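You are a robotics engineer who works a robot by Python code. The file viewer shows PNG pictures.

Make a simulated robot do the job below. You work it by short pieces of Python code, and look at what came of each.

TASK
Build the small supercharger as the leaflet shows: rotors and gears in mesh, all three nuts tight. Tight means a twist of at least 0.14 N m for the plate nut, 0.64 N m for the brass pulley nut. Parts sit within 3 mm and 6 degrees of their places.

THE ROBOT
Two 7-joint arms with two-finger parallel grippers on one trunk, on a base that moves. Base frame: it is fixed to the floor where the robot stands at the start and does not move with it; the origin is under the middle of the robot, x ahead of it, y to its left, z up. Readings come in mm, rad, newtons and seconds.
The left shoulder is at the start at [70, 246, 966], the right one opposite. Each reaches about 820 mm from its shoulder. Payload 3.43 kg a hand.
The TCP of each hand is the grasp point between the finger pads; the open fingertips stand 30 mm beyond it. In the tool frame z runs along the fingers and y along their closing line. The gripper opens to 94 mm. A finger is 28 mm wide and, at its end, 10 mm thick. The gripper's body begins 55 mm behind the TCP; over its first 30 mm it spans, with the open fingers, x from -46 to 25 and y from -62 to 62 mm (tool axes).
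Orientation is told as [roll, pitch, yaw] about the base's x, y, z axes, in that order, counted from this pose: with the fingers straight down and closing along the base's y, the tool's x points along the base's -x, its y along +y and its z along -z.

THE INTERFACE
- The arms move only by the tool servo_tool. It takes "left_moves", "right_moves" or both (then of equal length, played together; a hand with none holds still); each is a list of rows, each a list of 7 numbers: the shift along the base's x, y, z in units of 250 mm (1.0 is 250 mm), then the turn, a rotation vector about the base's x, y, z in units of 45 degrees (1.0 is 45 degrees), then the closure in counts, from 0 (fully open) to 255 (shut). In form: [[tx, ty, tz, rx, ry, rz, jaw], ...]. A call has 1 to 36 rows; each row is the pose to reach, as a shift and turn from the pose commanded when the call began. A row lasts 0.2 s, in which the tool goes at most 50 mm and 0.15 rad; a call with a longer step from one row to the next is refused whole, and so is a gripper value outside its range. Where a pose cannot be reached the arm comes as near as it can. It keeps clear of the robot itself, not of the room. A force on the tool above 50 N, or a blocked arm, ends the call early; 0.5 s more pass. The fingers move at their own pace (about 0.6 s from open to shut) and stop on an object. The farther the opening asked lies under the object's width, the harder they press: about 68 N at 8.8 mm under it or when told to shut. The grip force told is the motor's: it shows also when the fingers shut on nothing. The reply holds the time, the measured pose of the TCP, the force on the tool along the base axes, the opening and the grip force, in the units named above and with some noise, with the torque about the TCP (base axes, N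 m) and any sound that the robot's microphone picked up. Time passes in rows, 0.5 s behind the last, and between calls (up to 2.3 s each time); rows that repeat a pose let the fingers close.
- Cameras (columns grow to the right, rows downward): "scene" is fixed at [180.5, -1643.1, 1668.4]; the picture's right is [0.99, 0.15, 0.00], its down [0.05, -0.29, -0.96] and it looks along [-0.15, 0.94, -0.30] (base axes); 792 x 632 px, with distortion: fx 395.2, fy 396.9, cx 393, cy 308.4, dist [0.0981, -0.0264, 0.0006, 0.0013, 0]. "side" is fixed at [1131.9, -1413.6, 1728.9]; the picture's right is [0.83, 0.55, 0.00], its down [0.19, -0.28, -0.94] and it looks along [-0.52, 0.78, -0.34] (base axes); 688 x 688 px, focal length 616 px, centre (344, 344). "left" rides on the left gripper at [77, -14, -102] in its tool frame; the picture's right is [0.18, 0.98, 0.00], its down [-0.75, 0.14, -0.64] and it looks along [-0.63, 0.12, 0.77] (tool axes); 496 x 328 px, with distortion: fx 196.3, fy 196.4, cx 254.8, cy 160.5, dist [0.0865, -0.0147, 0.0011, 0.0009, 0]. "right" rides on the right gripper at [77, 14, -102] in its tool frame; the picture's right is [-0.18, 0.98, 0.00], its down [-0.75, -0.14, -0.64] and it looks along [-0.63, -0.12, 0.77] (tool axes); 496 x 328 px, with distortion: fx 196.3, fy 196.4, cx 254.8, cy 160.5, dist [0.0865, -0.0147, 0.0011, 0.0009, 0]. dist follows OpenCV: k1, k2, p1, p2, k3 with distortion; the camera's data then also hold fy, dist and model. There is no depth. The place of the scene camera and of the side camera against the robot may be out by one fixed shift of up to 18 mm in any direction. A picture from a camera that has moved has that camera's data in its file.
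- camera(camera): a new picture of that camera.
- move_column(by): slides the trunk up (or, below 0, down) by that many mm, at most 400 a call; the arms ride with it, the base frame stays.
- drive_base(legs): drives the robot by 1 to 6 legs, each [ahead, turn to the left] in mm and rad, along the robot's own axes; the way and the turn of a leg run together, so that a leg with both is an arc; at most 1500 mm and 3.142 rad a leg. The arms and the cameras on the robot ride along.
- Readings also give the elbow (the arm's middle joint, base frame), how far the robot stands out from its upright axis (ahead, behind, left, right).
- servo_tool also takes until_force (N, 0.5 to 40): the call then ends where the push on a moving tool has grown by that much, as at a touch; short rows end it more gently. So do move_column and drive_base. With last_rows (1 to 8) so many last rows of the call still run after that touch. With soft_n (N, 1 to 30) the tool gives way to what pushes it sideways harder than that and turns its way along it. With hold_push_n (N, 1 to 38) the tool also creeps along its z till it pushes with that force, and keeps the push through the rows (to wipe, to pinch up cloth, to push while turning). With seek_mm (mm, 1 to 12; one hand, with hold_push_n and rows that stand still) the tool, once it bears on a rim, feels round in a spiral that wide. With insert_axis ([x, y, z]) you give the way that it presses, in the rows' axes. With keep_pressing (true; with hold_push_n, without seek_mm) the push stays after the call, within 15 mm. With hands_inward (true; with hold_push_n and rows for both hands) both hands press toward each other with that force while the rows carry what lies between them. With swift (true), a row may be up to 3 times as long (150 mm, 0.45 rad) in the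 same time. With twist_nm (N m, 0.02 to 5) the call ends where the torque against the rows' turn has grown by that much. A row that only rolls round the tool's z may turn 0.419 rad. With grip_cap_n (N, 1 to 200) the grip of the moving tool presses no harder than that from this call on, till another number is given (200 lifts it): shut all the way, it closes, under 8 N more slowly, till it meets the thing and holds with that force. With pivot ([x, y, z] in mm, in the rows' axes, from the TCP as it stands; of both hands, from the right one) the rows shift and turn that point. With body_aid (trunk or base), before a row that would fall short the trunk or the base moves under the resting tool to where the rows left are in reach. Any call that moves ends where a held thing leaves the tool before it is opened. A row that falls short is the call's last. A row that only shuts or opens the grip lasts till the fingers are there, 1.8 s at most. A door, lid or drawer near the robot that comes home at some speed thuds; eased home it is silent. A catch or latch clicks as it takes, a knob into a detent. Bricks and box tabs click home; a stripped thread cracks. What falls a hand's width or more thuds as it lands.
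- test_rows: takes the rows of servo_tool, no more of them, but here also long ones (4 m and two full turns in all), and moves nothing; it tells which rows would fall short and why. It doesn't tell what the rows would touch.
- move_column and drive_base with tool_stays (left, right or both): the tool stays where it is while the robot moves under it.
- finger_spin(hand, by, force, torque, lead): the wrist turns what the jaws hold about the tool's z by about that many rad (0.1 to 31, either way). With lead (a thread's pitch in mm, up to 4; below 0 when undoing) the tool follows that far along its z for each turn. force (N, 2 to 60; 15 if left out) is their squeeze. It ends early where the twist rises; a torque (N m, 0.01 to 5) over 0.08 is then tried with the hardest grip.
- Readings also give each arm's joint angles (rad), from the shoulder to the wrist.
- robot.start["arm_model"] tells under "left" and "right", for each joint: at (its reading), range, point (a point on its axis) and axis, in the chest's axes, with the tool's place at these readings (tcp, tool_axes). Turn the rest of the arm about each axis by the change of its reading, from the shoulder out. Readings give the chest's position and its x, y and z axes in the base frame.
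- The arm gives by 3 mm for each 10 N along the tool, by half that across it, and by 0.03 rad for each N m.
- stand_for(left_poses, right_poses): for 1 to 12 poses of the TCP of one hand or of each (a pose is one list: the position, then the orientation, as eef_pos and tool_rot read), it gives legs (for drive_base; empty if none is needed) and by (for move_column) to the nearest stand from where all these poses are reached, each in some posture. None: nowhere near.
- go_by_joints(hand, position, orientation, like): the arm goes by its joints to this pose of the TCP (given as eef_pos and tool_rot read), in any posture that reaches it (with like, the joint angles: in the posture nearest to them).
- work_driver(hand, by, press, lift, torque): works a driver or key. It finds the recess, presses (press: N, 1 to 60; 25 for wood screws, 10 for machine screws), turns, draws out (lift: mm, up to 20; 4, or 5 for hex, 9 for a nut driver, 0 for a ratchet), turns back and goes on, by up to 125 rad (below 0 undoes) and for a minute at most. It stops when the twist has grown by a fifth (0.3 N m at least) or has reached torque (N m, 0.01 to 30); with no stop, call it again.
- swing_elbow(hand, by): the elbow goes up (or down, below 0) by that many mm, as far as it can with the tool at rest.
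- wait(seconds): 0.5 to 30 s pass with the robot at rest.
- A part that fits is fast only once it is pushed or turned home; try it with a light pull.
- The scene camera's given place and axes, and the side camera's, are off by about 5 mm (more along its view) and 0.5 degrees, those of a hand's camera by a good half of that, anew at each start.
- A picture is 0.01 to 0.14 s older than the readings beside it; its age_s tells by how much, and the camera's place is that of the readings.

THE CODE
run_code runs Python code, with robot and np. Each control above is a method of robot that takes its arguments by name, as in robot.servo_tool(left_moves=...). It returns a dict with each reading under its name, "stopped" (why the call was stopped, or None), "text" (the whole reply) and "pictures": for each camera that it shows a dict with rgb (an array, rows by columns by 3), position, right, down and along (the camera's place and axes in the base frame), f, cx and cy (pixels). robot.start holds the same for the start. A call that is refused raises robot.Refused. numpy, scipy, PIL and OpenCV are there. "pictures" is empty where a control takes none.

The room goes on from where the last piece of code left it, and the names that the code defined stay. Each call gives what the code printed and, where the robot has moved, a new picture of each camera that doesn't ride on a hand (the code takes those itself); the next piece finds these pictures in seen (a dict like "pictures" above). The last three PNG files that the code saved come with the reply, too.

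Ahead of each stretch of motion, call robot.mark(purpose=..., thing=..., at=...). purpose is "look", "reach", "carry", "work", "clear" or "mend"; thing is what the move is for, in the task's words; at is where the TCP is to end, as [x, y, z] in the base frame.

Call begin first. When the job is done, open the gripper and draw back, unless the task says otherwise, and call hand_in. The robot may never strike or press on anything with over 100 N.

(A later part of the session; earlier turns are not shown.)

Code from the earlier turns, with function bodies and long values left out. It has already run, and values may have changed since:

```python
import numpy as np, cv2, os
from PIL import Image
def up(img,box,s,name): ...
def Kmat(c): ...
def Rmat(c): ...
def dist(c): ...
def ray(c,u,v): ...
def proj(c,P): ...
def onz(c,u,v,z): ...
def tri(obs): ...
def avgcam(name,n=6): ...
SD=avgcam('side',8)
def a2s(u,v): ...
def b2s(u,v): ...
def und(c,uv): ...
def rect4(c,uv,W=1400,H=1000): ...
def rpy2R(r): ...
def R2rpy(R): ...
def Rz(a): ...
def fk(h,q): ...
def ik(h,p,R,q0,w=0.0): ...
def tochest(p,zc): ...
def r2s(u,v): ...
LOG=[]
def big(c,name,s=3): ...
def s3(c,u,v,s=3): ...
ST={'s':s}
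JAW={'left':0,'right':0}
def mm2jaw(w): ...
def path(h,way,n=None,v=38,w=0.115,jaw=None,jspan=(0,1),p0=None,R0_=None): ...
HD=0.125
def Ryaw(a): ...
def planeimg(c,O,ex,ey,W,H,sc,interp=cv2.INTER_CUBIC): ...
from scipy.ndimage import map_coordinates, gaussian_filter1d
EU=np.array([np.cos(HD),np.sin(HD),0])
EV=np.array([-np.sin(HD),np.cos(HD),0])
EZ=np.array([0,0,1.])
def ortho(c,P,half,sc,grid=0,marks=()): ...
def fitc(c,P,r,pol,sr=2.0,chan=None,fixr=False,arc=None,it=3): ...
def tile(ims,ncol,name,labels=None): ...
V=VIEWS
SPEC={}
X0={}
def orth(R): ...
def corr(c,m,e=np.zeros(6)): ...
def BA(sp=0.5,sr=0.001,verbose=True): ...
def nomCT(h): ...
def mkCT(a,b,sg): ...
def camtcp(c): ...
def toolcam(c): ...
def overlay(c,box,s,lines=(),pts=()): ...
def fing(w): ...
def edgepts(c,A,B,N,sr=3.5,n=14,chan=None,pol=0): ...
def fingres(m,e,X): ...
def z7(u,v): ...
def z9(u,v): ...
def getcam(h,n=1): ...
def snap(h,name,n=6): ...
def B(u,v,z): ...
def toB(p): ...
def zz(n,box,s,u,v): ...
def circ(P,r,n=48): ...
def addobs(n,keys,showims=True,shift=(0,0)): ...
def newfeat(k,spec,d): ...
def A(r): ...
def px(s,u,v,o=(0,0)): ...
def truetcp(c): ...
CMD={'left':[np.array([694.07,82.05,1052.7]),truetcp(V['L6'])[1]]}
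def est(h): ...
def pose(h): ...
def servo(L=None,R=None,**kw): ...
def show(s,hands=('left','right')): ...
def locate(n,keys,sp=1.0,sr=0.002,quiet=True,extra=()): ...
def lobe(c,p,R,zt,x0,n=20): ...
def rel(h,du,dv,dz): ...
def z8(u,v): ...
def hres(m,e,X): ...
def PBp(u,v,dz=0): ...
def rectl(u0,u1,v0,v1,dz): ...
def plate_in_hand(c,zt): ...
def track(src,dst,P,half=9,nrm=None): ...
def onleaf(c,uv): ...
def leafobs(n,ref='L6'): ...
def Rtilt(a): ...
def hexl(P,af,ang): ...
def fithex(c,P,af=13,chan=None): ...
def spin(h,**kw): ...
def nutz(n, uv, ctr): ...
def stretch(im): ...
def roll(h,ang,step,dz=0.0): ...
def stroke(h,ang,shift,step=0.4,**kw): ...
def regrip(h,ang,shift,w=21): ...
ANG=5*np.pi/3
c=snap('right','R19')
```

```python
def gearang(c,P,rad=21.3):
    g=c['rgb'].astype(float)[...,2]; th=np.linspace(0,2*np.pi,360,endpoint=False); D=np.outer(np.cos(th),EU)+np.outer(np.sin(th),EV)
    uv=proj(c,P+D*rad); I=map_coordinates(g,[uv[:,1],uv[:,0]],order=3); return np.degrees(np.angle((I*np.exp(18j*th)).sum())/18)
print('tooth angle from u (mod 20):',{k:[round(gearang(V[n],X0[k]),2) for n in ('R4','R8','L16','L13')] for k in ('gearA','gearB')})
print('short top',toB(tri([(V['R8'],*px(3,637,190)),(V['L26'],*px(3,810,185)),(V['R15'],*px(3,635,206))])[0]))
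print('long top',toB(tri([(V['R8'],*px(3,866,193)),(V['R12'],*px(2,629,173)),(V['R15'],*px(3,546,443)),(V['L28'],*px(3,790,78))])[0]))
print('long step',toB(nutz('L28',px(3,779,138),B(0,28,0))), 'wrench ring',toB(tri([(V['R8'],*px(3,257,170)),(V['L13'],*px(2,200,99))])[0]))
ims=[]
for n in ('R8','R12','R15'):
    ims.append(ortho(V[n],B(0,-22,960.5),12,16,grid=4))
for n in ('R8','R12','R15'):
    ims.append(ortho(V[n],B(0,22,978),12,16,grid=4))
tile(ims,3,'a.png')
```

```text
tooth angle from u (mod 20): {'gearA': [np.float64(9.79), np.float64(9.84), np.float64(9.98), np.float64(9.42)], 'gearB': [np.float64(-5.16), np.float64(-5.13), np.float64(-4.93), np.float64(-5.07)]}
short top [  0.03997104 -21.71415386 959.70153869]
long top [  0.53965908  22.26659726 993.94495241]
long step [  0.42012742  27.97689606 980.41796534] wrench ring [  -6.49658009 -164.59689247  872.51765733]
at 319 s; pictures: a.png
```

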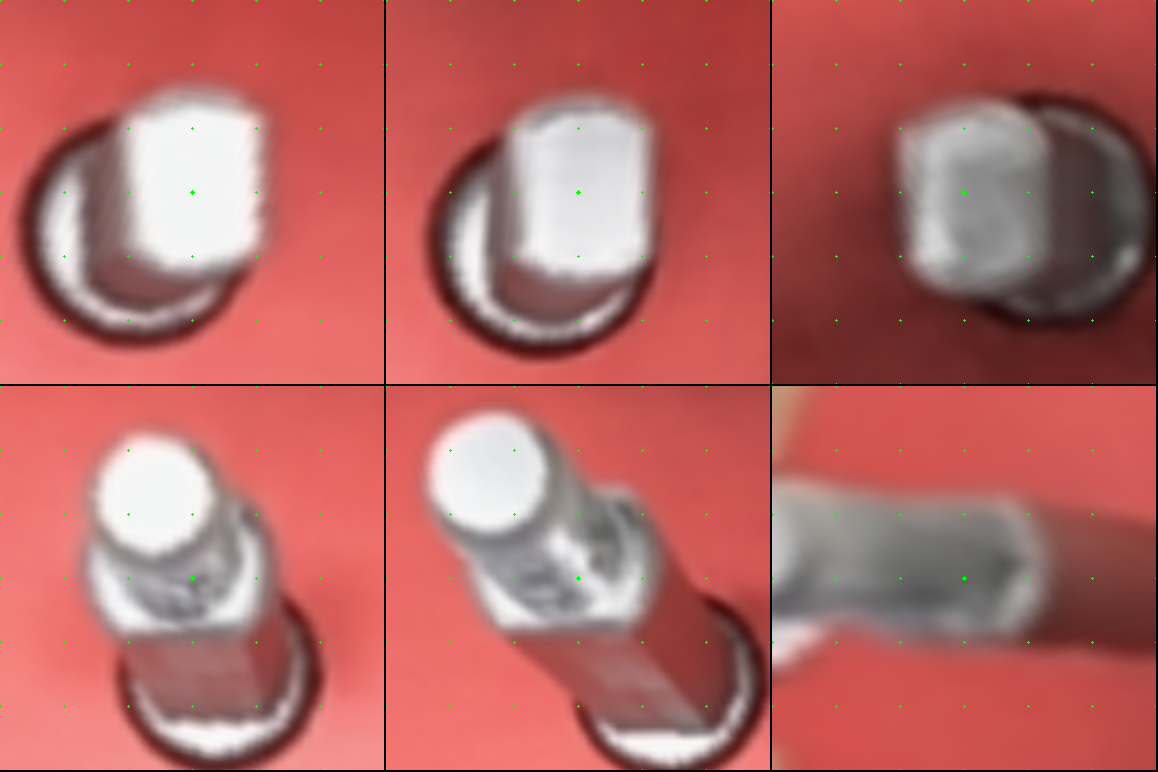

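```python
CMD['right']=[est('right')[0],CMD['right'][1]]
robot.mark(purpose='clear',thing='second plate nut',at=list(B(-46,-5,1005)))
s=servo(R=path('right',[(pose('right')[0],None)],n=1,jaw=mm2jaw(22)))
GA=X0['gearA']*[1,1,0]; YA=Ryaw(HD+np.pi/2-0.003)
robot.mark(purpose='reach',thing='first gear',at=list(GA+[0,0,894]))
s=servo(R=path('right',[(rel('right',0,0,22),None),(B(-35,-60,1010),Ryaw(HD+2.1)),(B(45,-220,965),YA),(GA+[0,0,925],YA),(GA+[0,0,897],YA)],v=36,jaw=mm2jaw(60),jspan=(0.3,0.7))); show(s,['right'])
c=snap('right','R20'); big(c,'a.png',2); up(snap('left','L37')['rgb'],(180,10,330,110),7,'c.png')
```

```text
t 322.5 stopped: None []
right B [  60.2 -252.5  900.9] [-0.012  0.     1.599] est-cmd [-0.4  0.4  3.9] F [-0.1, -1.9, 8.9] T [-0.03, -0.26, 0.01] open 59.8 g 0.0 q [ 2.04  0.92  0.79  1.88 -1.04 -1.31 -0.41]
at 323 s; pictures: scene, side, a.png, c.png
```

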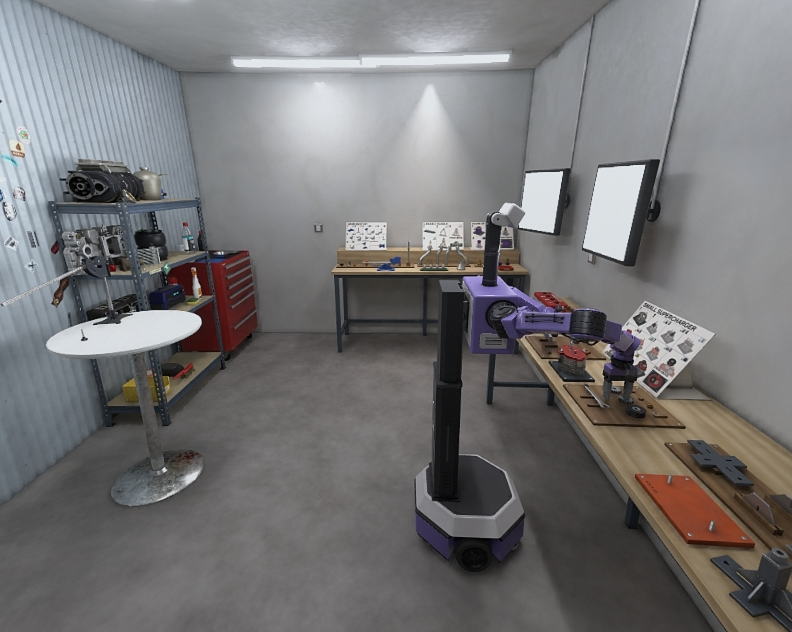

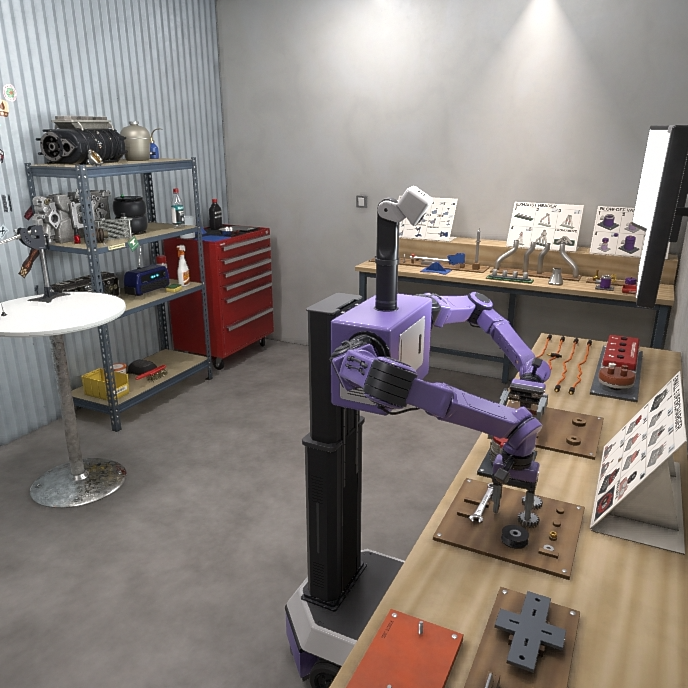

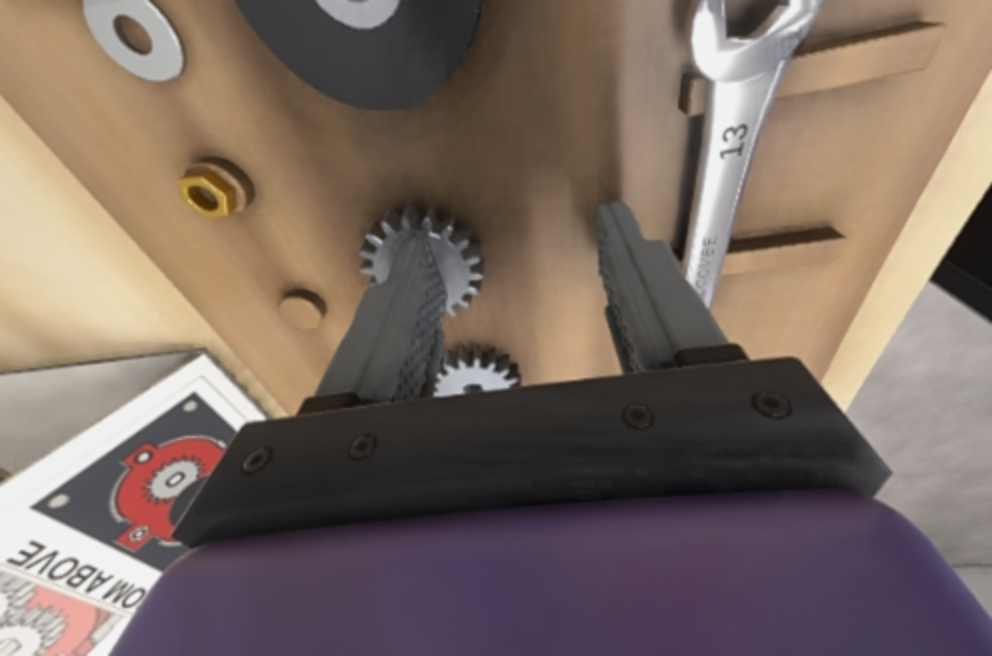

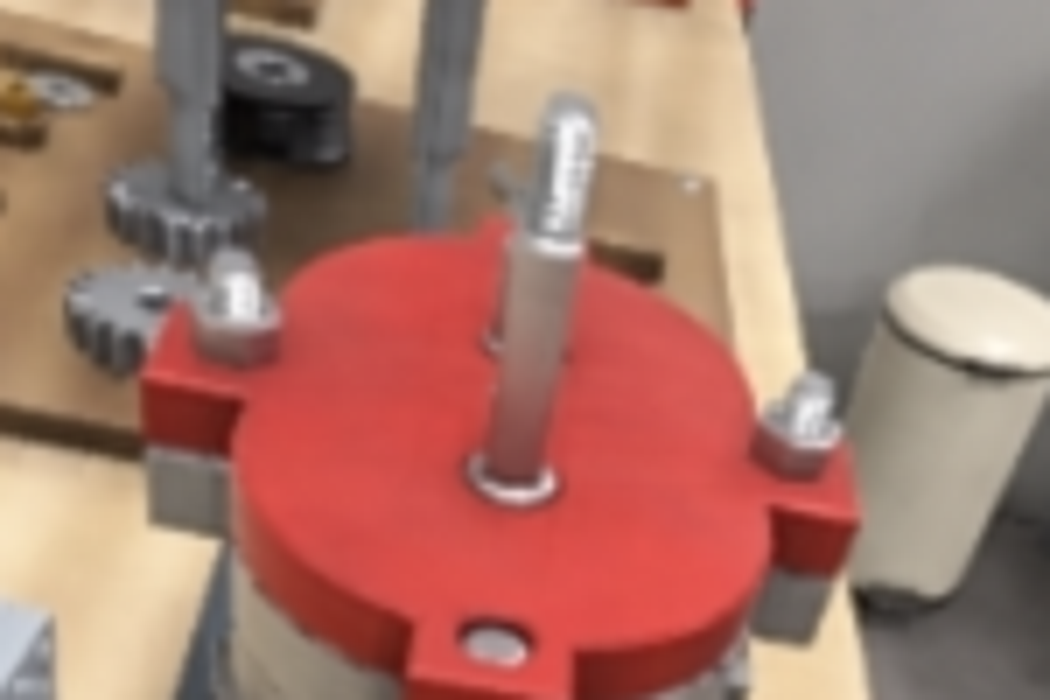

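```python
print(LOG[-1]['text'].split('right_eef_pos')[1][:600])
sv=JAW['right']; JAW['right']=mm2jaw(22)
rows=path('right',[(B(-46.1,0.6,1002.3),None),(B(-35,-60,1010),Ryaw(HD+2.1)),(B(45,-220,965),YA),(GA+[0,0,925],YA),(GA+[0,0,897],YA)],v=36,jaw=mm2jaw(60),jspan=(0.3,0.7),p0=B(-46.1,0.6,980.3),R0_=Ryaw(HD+2.25)); JAW['right']=sv
for r_ in rows: print(toB(B(-46.1,0.6,980.3)+np.array(r_[:3])*250).round(1),round(r_[5]*np.pi/4,2),round(94-r_[6]/255*94))
p,R=locate('R20',['brass','washer'])
print('gear about',toB(onz(V['R20'],*px(2,421,263),871.6)))
Image.fromarray(ortho(V['R20'],B(80,-250,871.6),60,7,grid=10)).save('a.png')
```

```text
: [787.3, -182.5, 901.2]
right_tool_rot: [-0.012, 0.001, 1.724]
right_wrist_force: [-0.1, -1.9, 8.9]
right_ft_torque: [-0.03, -0.26, 0.01]
right_opening: 59.8
right_gripper_force: 0.0
right_joint angles: [2.042, 0.915, 0.794, 1.885, -1.045, -1.311, -0.41]
right_elbow: [586.1, -409.0, 1232.1]
right joints allow a turn about the tool's z of: [4.887, -2.618]
trunk travel left (down, up): [-744.0, 96.0]
robot x, y, heading: [282.4, 15.1, 0.124]
stands out: [536.0, 272.0, 584.0, 542.0]
chest position: [278.0, 16.7, 1164.2]
chest axes: [[0.9925, 0.1223, 0.0008], [-0.1223, 0.9925, -0.0002], [-0.0009,
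[-46.1   0.6 995.4] 0.0 22
[ -45.2   -5.7 1005.6] -0.01 22
[ -39.2  -41.3 1009.5] -0.1 22
[ -30.9  -73.3 1009.6] -0.19 23
[ -19.2 -101.9 1006.6] -0.3 30
[  -5.  -130.4 1000.8] -0.41 37
[  10.4 -158.1  992.8] -0.53 45
[  25.5 -184.2  982.8] -0.62 52
[  39.  -208.3  971.5] -0.67 59
[  50.4 -231.2  957.3] -0.68 60
[  60.  -251.4  932.8] -0.68 60
[  60.7 -252.9  910. ] -0.68 60
[  60.7 -252.9  897. ] -0.68 60
R20 TCP B [  61.14 -252.8   900.38] [-0.0114  0.0001  1.5992] vs cmd [0.45 0.08 3.38] [('brass', 4.1, [0.1, -0.4]), ('washer', 10.9, [-0.0, 0.0])]
gear about [  97.68084925 -254.42310446  871.6       ]
at 323 s; pictures: a.png
```

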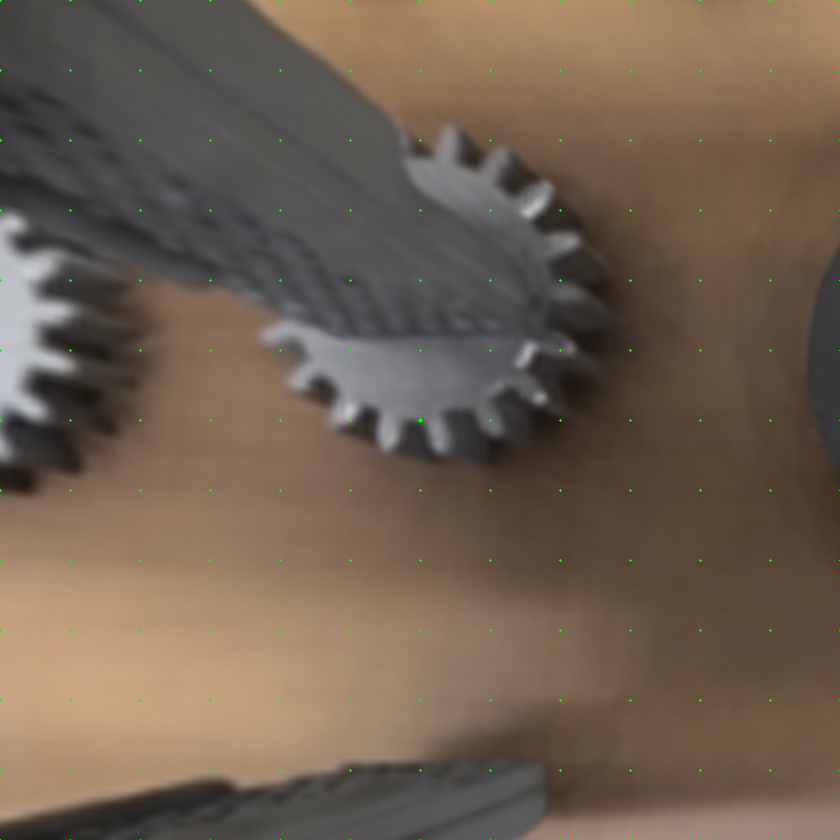

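```python
S2=avgcam('side',4)
tile([np.array(Image.fromarray(x['rgb'][470:580,430:600]).resize((170*5,110*5),Image.BICUBIC)) for x in (SD,S2)],2,'a.png')
tile([ortho(V[n],B(0,-250,872),(110,60),4,grid=10) for n in ('R3','L16','R20')],2,'b.png')
```

```text
at 323 s; pictures: a.png, b.png
```

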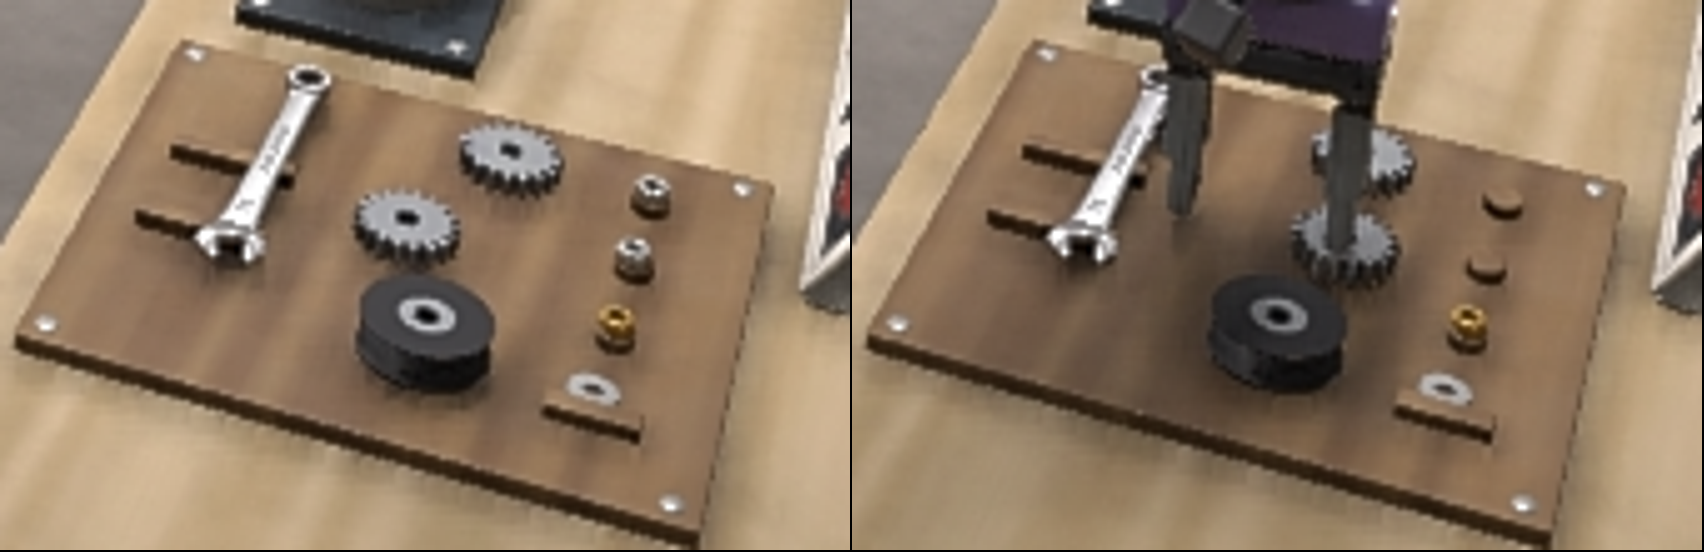

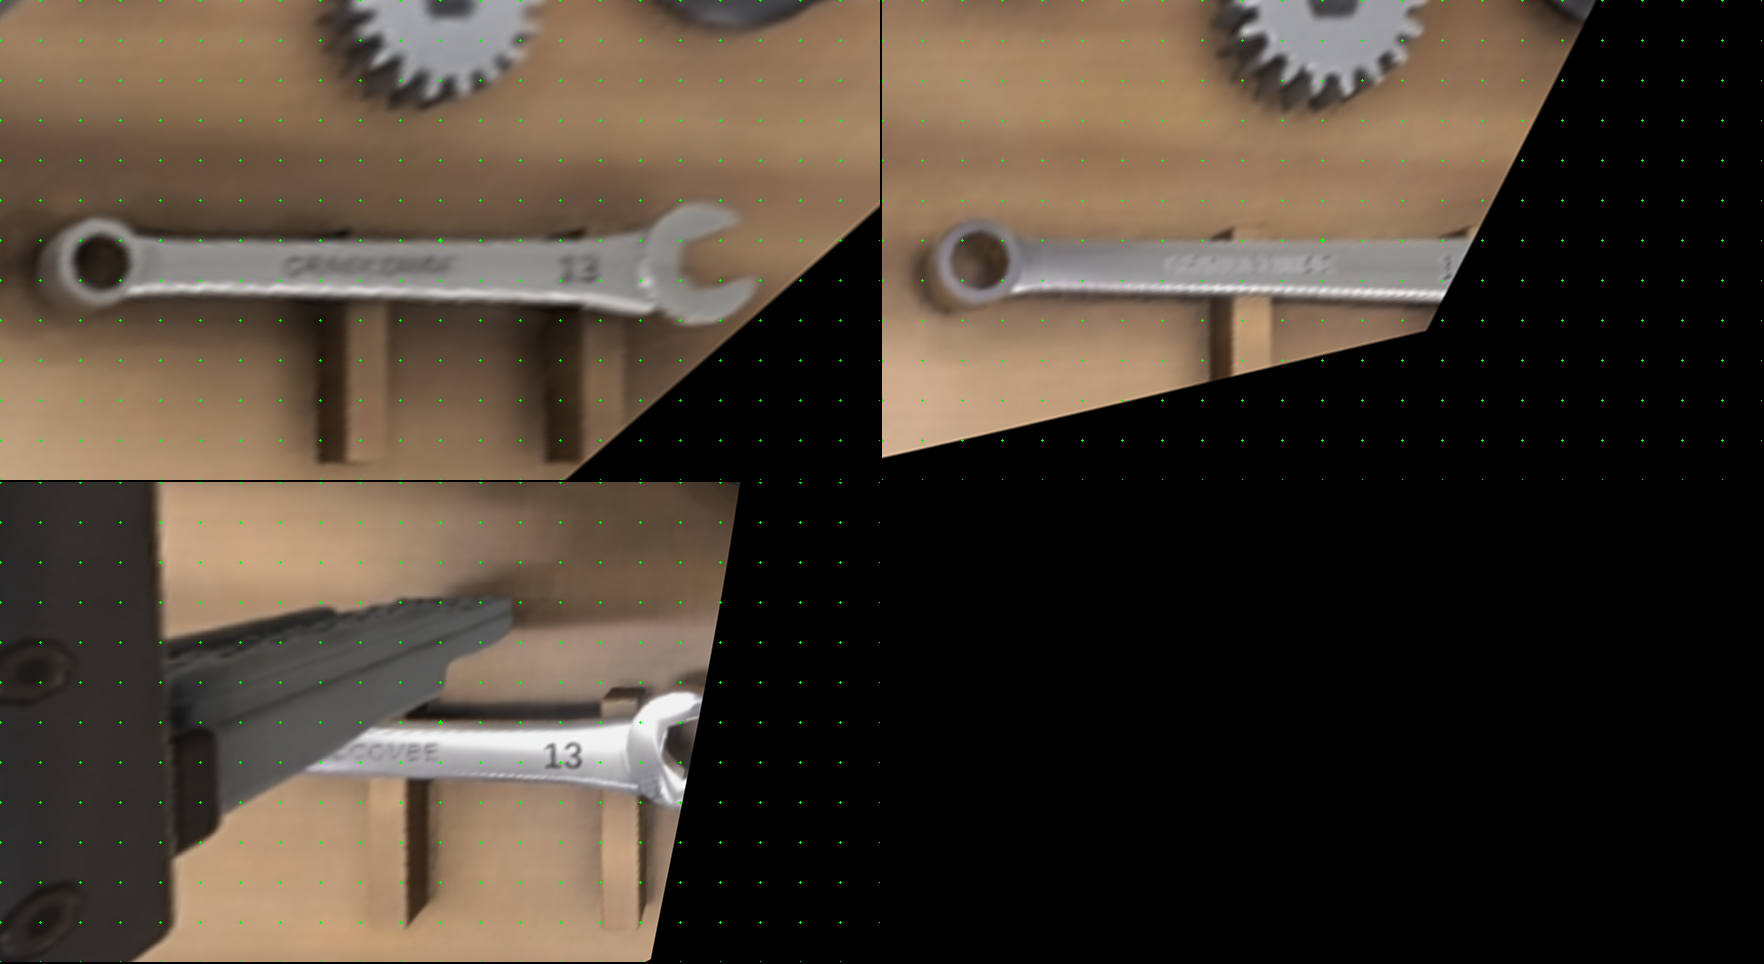

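```python
robot.mark(purpose='mend',thing='first gear',at=list(B(99,-249.5,915)))
CMD['right']=[CMD['right'][0],Rz(0.03)@CMD['right'][1]]
s=servo(R=path('right',[(rel('right',0,0,14),None),(rel('right',8,1,22),None),(B(99,-249.5,918),YA)],v=14)); show(s,['right'])
c=snap('right','R21'); p,R=locate('R21',['brass','washer','gearB'])
q,r,res=fitc(c,B(99,-249.5,871.6),6.2,-1,sr=3); print(toB(q),r,res,gearang(c,q))
Image.fromarray(ortho(c,q,32,12,grid=0,marks=[(q,24),(q,6.7)])).save('a.png'); big(c,'b.png',2)
```

```text
t 324.2 stopped: None []
right B [  98.3 -250.   918.8] [-0.001 -0.001  1.565] est-cmd [-0.7 -0.5  0.8] F [-0.7, -0.5, 0.7] T [0.01, 0.01, -0.04] open 59.9 g 0.1 q [ 2.02  0.82  0.84  1.73 -0.92 -1.36 -0.45]
R21 TCP B [  98.39 -249.46  918.79] [ 0.     -0.0024  1.5637] vs cmd [-0.61  0.04  0.79] [('brass', 4.2, [0.1, -0.8]), ('washer', 10.9, [-0.0, 0.0]), ('gearB', 5.9, [-0.0, 0.1])]
[ 100.72348324 -248.41486859  871.6       ] 6.142556706389959 0.20385284413555071 4.559605910800623
at 324 s; pictures: scene, side, a.png, b.png
```

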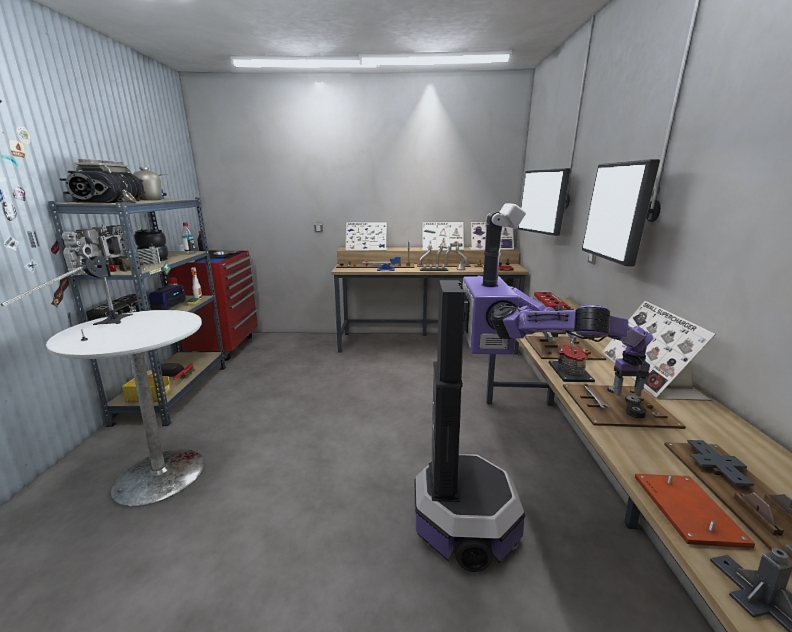

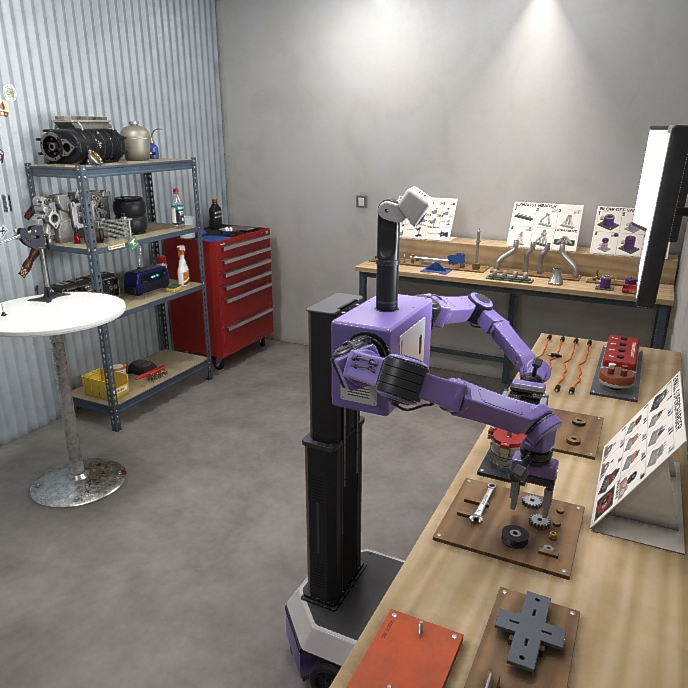

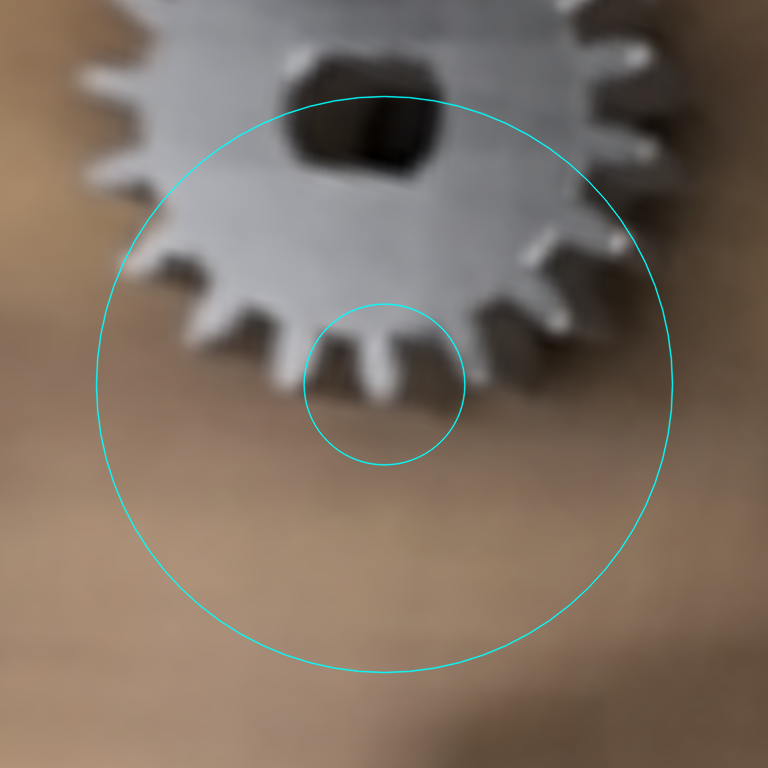

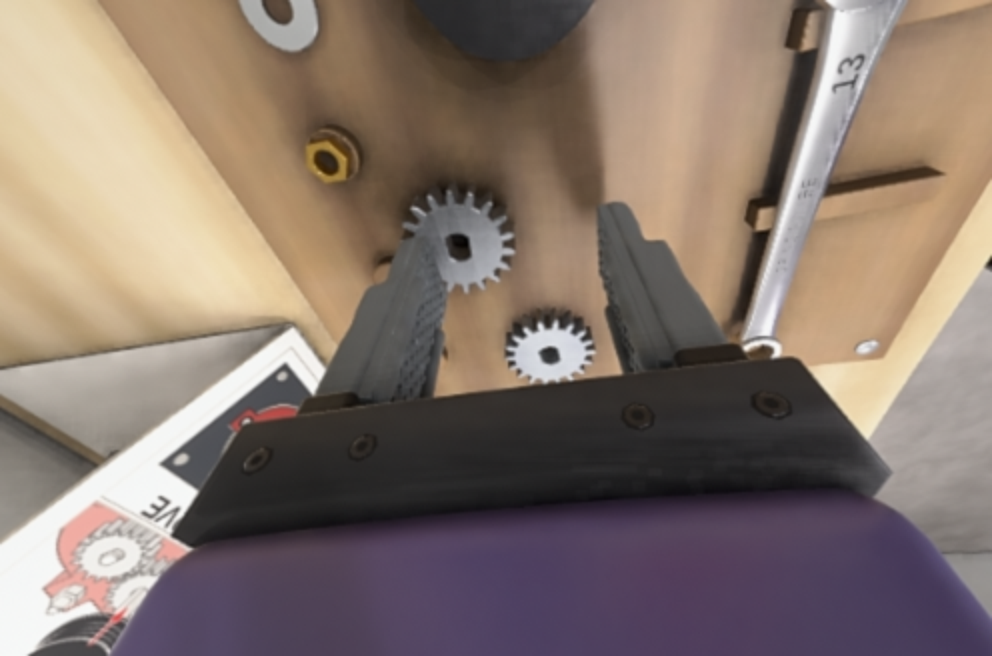

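```python
q,r,res=fitc(V['R21'],B(123,-246.7,871.6),6.2,-1,sr=3); print(toB(q),r,res,gearang(V['R21'],q))
s=robot.wait(seconds=1.0); ST['s']=s; print(s['chest position'],s['right_mean force'])
c=snap('right','R22'); p,R=locate('R22',['brass','washer','gearB'])
q,r,res=fitc(c,q,6.2,-1,sr=3); print(toB(q),r,res,gearang(c,q))
Image.fromarray(ortho(c,q,40,10,grid=0,marks=[(q,24),(q,6.7)])).save('a.png')
c2=snap('left','L38'); up(c2['rgb'],(160,10,260,70),12,'b.png')
print([ (l['t'],l['chest position'][2]) for l in LOG[-8:]])
```

```text
[ 123.22778152 -246.98138814  871.6       ] 6.159955997615144 0.42461044380566726 2.622235139647823
[278.4, 17.4, 1162.4] [0.07, 0.01, -0.1]
R22 TCP B [  98.59 -249.36  918.53] [-0.0013 -0.0019  1.5634] vs cmd [-0.41  0.14  0.53] [('brass', 4.2, [0.2, -0.6]), ('washer', 10.8, [-0.0, 0.0]), ('gearB', 6.2, [-0.0, 0.1])]
[ 123.32391176 -247.13702369  871.6       ] 6.286344280210812 0.3242962898779782 2.7703694075403766
[(307.3, 1169.3), (310.9, 1169.3), (315.3, 1163.2), (317.1, 1165.5), (318.7, 1162.3), (319.3, 1162.4), (322.5, 1164.2), (324.2, 1162.4)]
at 325 s; pictures: scene, side, a.png, b.png
```

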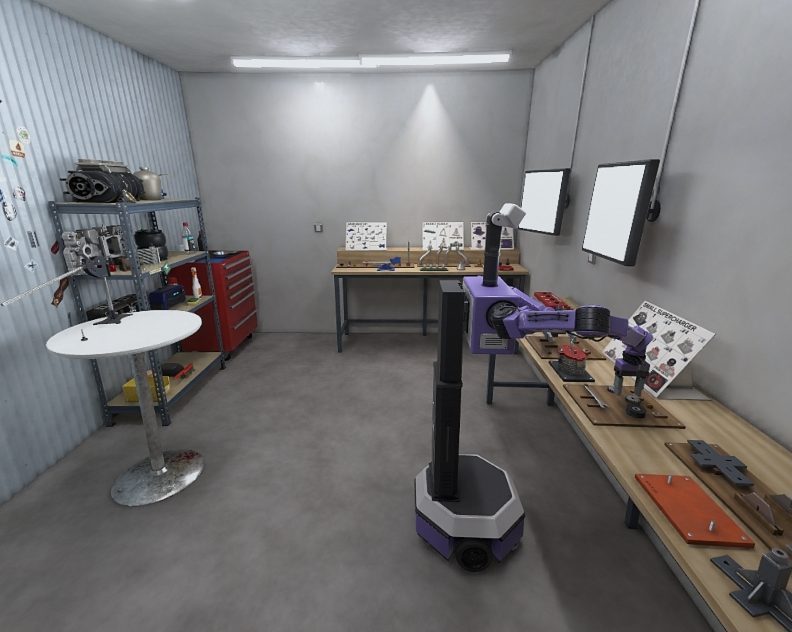

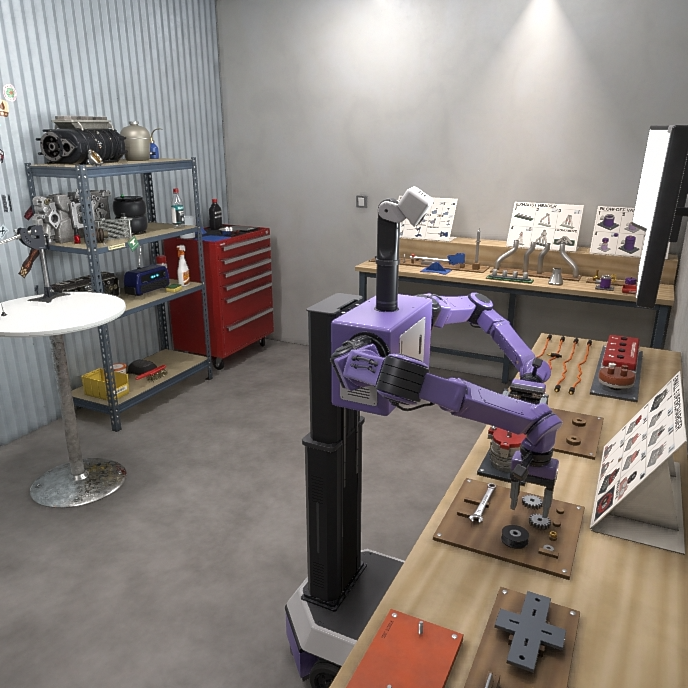

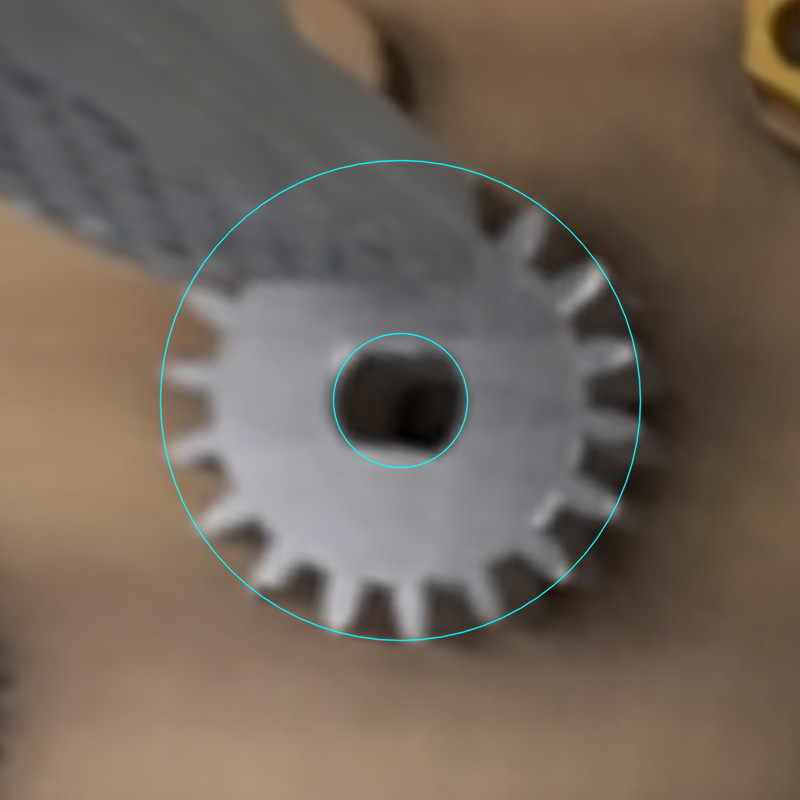

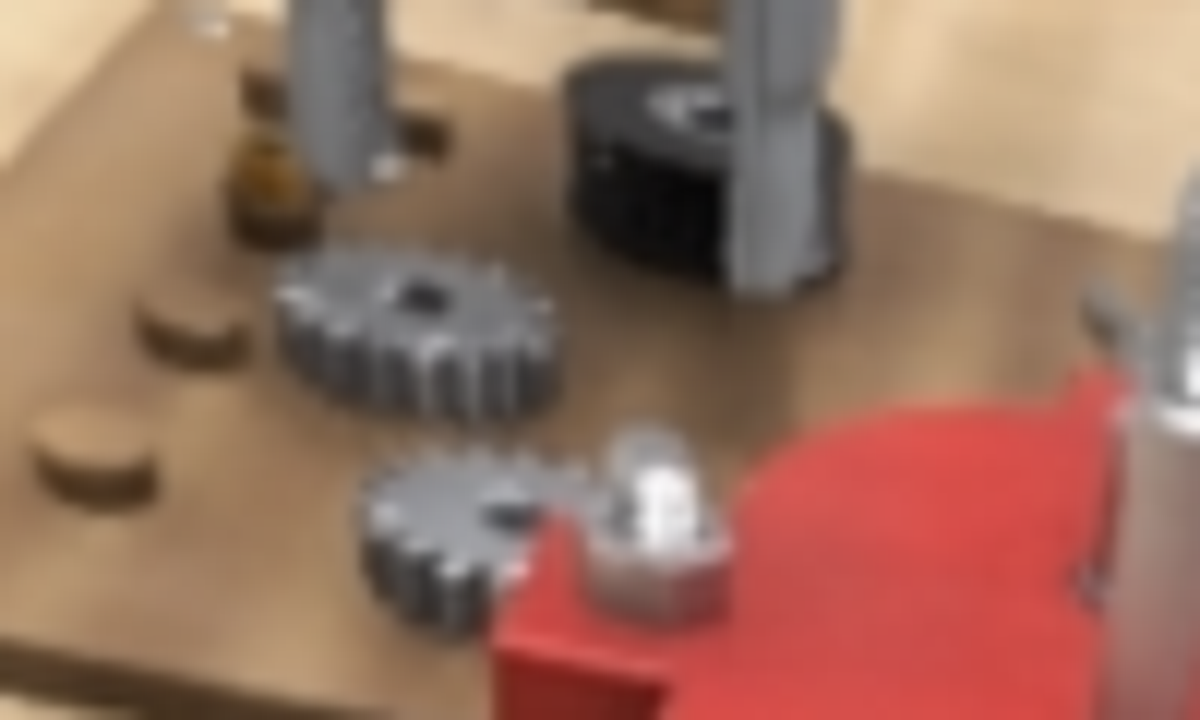

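```python
import inspect
c=snap('right','r0')
big(c,'r0.png',3)
print(toB(CMD['right'][0]), toB(CMD['left'][0]), JAW)
```

```text
[  99.  -249.5  918. ] [  0.10086958 142.04862565 963.        ] {'left': 0.0, 'right': 92.2340425531915}
at 325 s; pictures: r0.png
```

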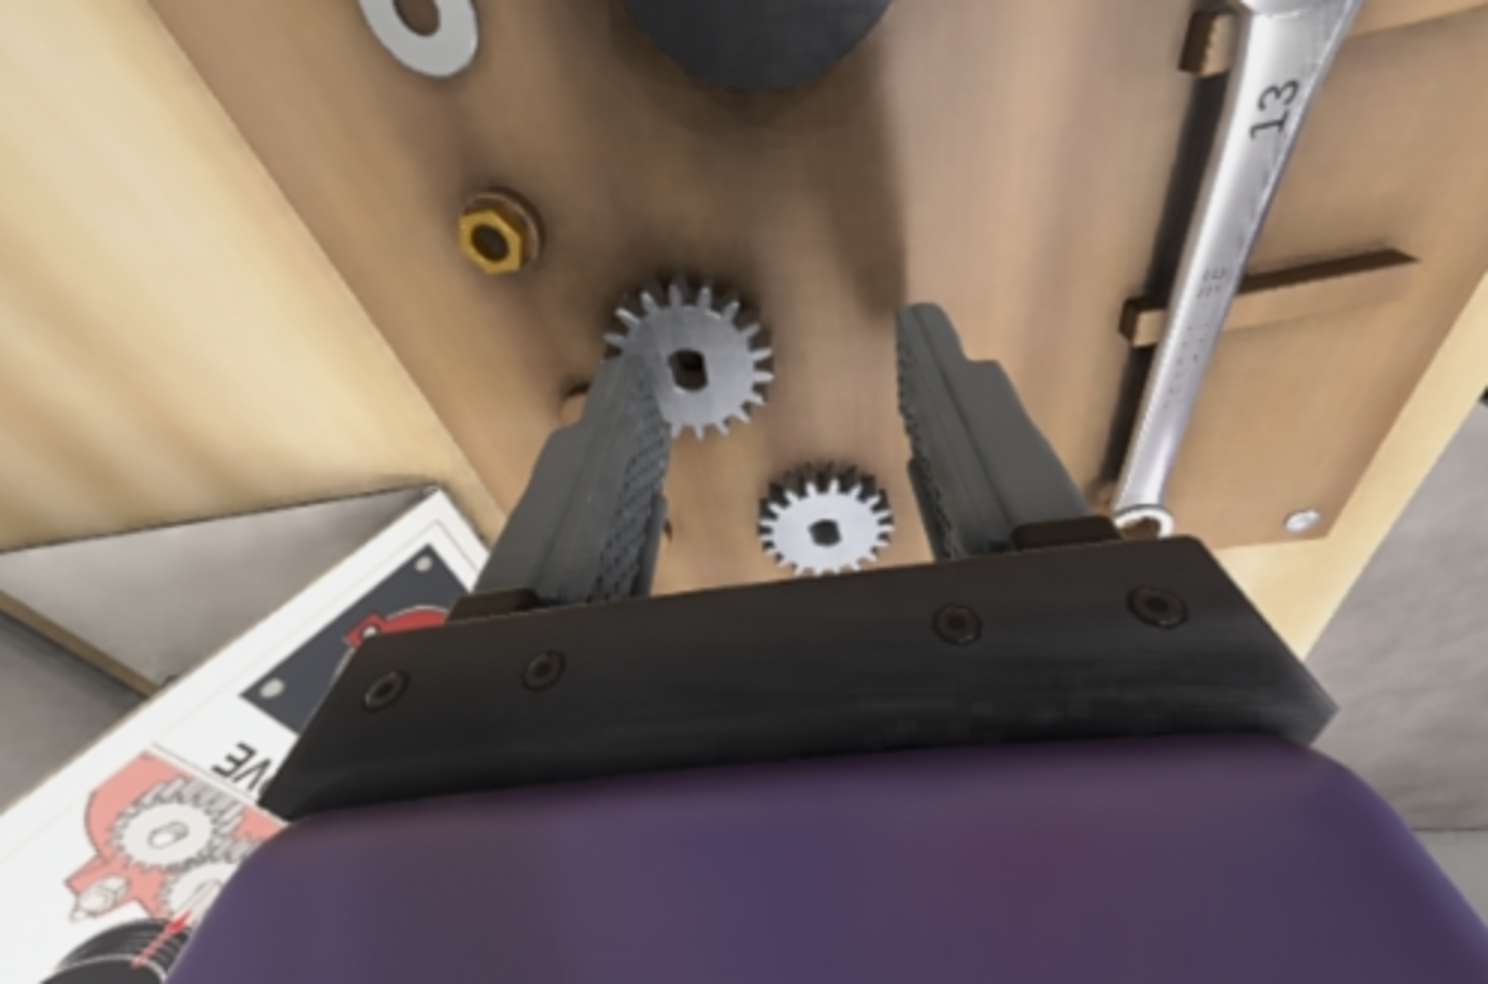

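```python
p,R=locate('r0',['brass','gearB'])
c=V['r0']
print(SPEC['gearB'],toB(X0['gearB']),gearang(c,X0['gearB']))
GB=X0['gearB'].copy()
YB=Ryaw(HD+np.pi/2+np.radians(4.9))
robot.mark(purpose='reach',thing='gear',at=[float(x) for x in (GB[0],GB[1],894)])
s=servo(R=path('right',[(np.r_[GB[:2],915],YB)],v=16,jaw=mm2jaw(60)))
show(s,['right'])
c=snap('right','gb1')
big(c,'gb1.png',3)
```

```text
r0 TCP B [  98.49 -249.52  918.66] [-0.0011 -0.002   1.562 ] vs cmd [-0.51 -0.02  0.66] [('brass', 4.2, [0.3, -0.2]), ('gearB', 6.2, [-0.1, 0.1])]
(6.0, -1, None) [  93.85348739 -175.73450296  871.61337957] -5.048635261639061
t 327.1 stopped: None []
right B [  94.1 -176.3  915.3] [-0.001  0.004  1.65 ] est-cmd [ 0.3 -0.5  0.3] F [-1.0, 0.1, -0.2] T [0.02, 0.01, -0.02] open 59.9 g 0.1 q [ 1.98  0.65  0.89  1.72 -0.92 -1.33 -0.38]
at 327 s; pictures: scene, side, gb1.png
```

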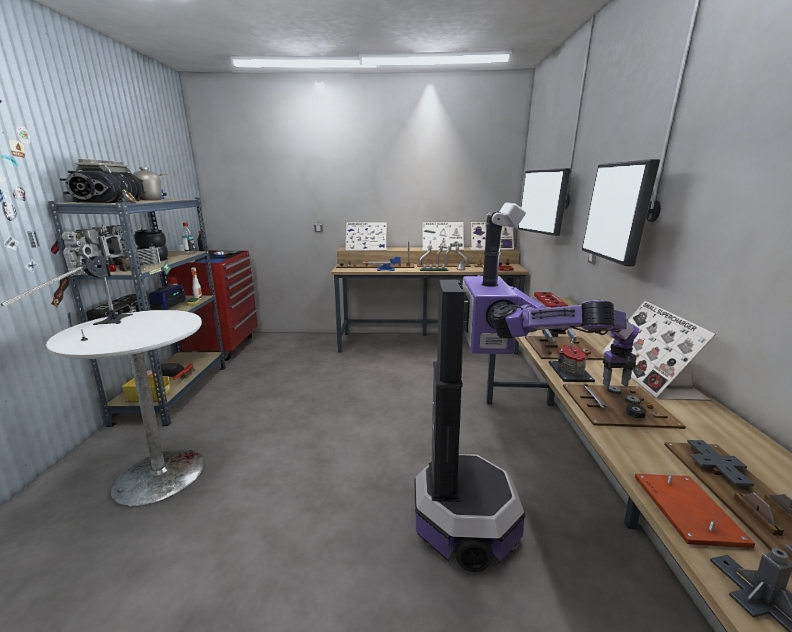

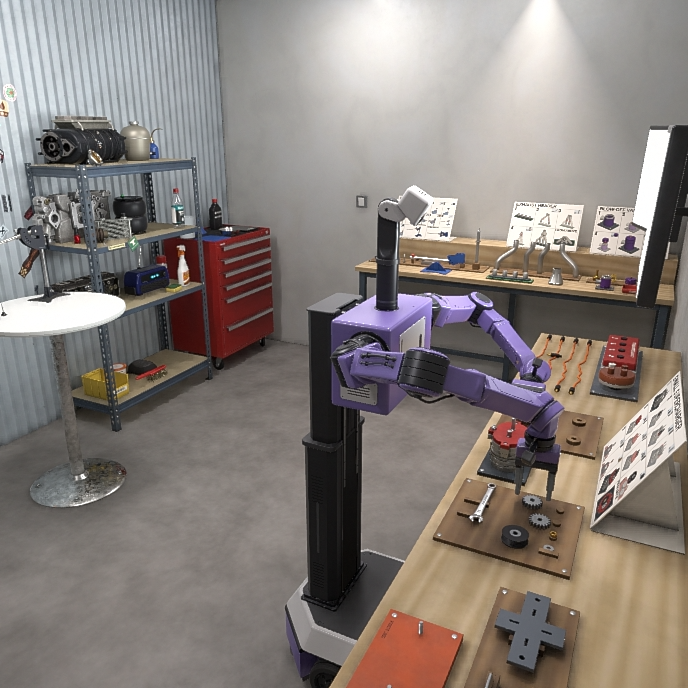

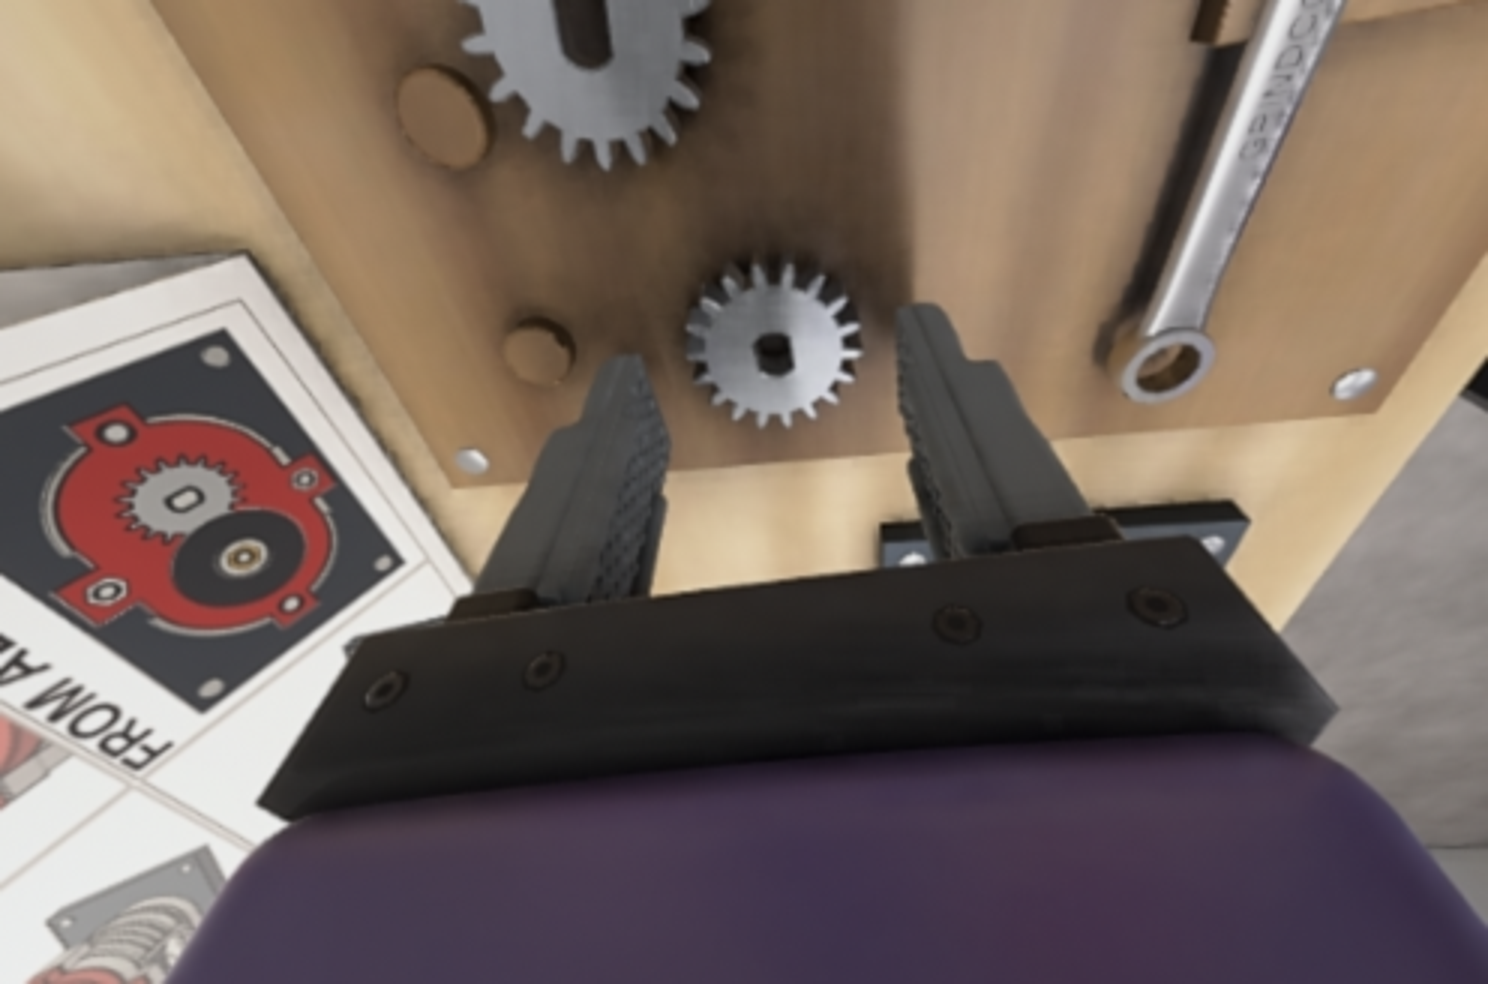

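```python
c=V['gb1']
def gearfit(c,P0,z=None,rad=21.3):
    """centre (from teeth pattern) and tooth angle"""
    g=c['rgb'].astype(float)[...,2]; th=np.linspace(0,2*np.pi,360,endpoint=False); D=np.outer(np.cos(th),EU)+np.outer(np.sin(th),EV)
    def amp(P):
        a=0
        for r_ in (20.5,21.5,22.5):
            uv=proj(c,P+D*r_); I=map_coordinates(g,[uv[:,1],uv[:,0]],order=3); a=a+(I*np.exp(18j*th)).mean()
        return a
    from scipy.optimize import minimize
    o=minimize(lambda x:-abs(amp(P0+EU*x[0]+EV*x[1])),[0,0],method='Nelder-Mead',options=dict(xatol=0.01,fatol=1e-4,initial_simplex=[[0,0],[1,0],[0,1]]))
    P=P0+EU*o.x[0]+EV*o.x[1]; return P,np.degrees(np.angle(amp(P))/18),abs(amp(P))
P,a,A=gearfit(c,GB); p,R=truetcp(c)
print(toB(P),a,A,'tcp',toB(p),R2rpy(R)-[0,0,HD],'gear-tcp',toB(P)-toB(p))
q,r2,res=fitc(c,GB,6,-1); print(toB(q),r2)
Image.fromarray(ortho(c,P,36,14,marks=[(P,24),(P,18.5),(P,6.75),(P,5)])).save('o.png')
```

```text
[  93.85707734 -176.27233336  871.61337957] -5.327194515063348 76.00343781999311 tcp [  93.90483153 -175.77070303  914.18020052] [-0.00076646  0.00430928  1.65101476] gear-tcp [ -0.0477542   -0.50163033 -42.56682095]
[  93.51663033 -176.29431167  871.61337957] 6.1839703566456015
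at 327 s; pictures: o.png
```

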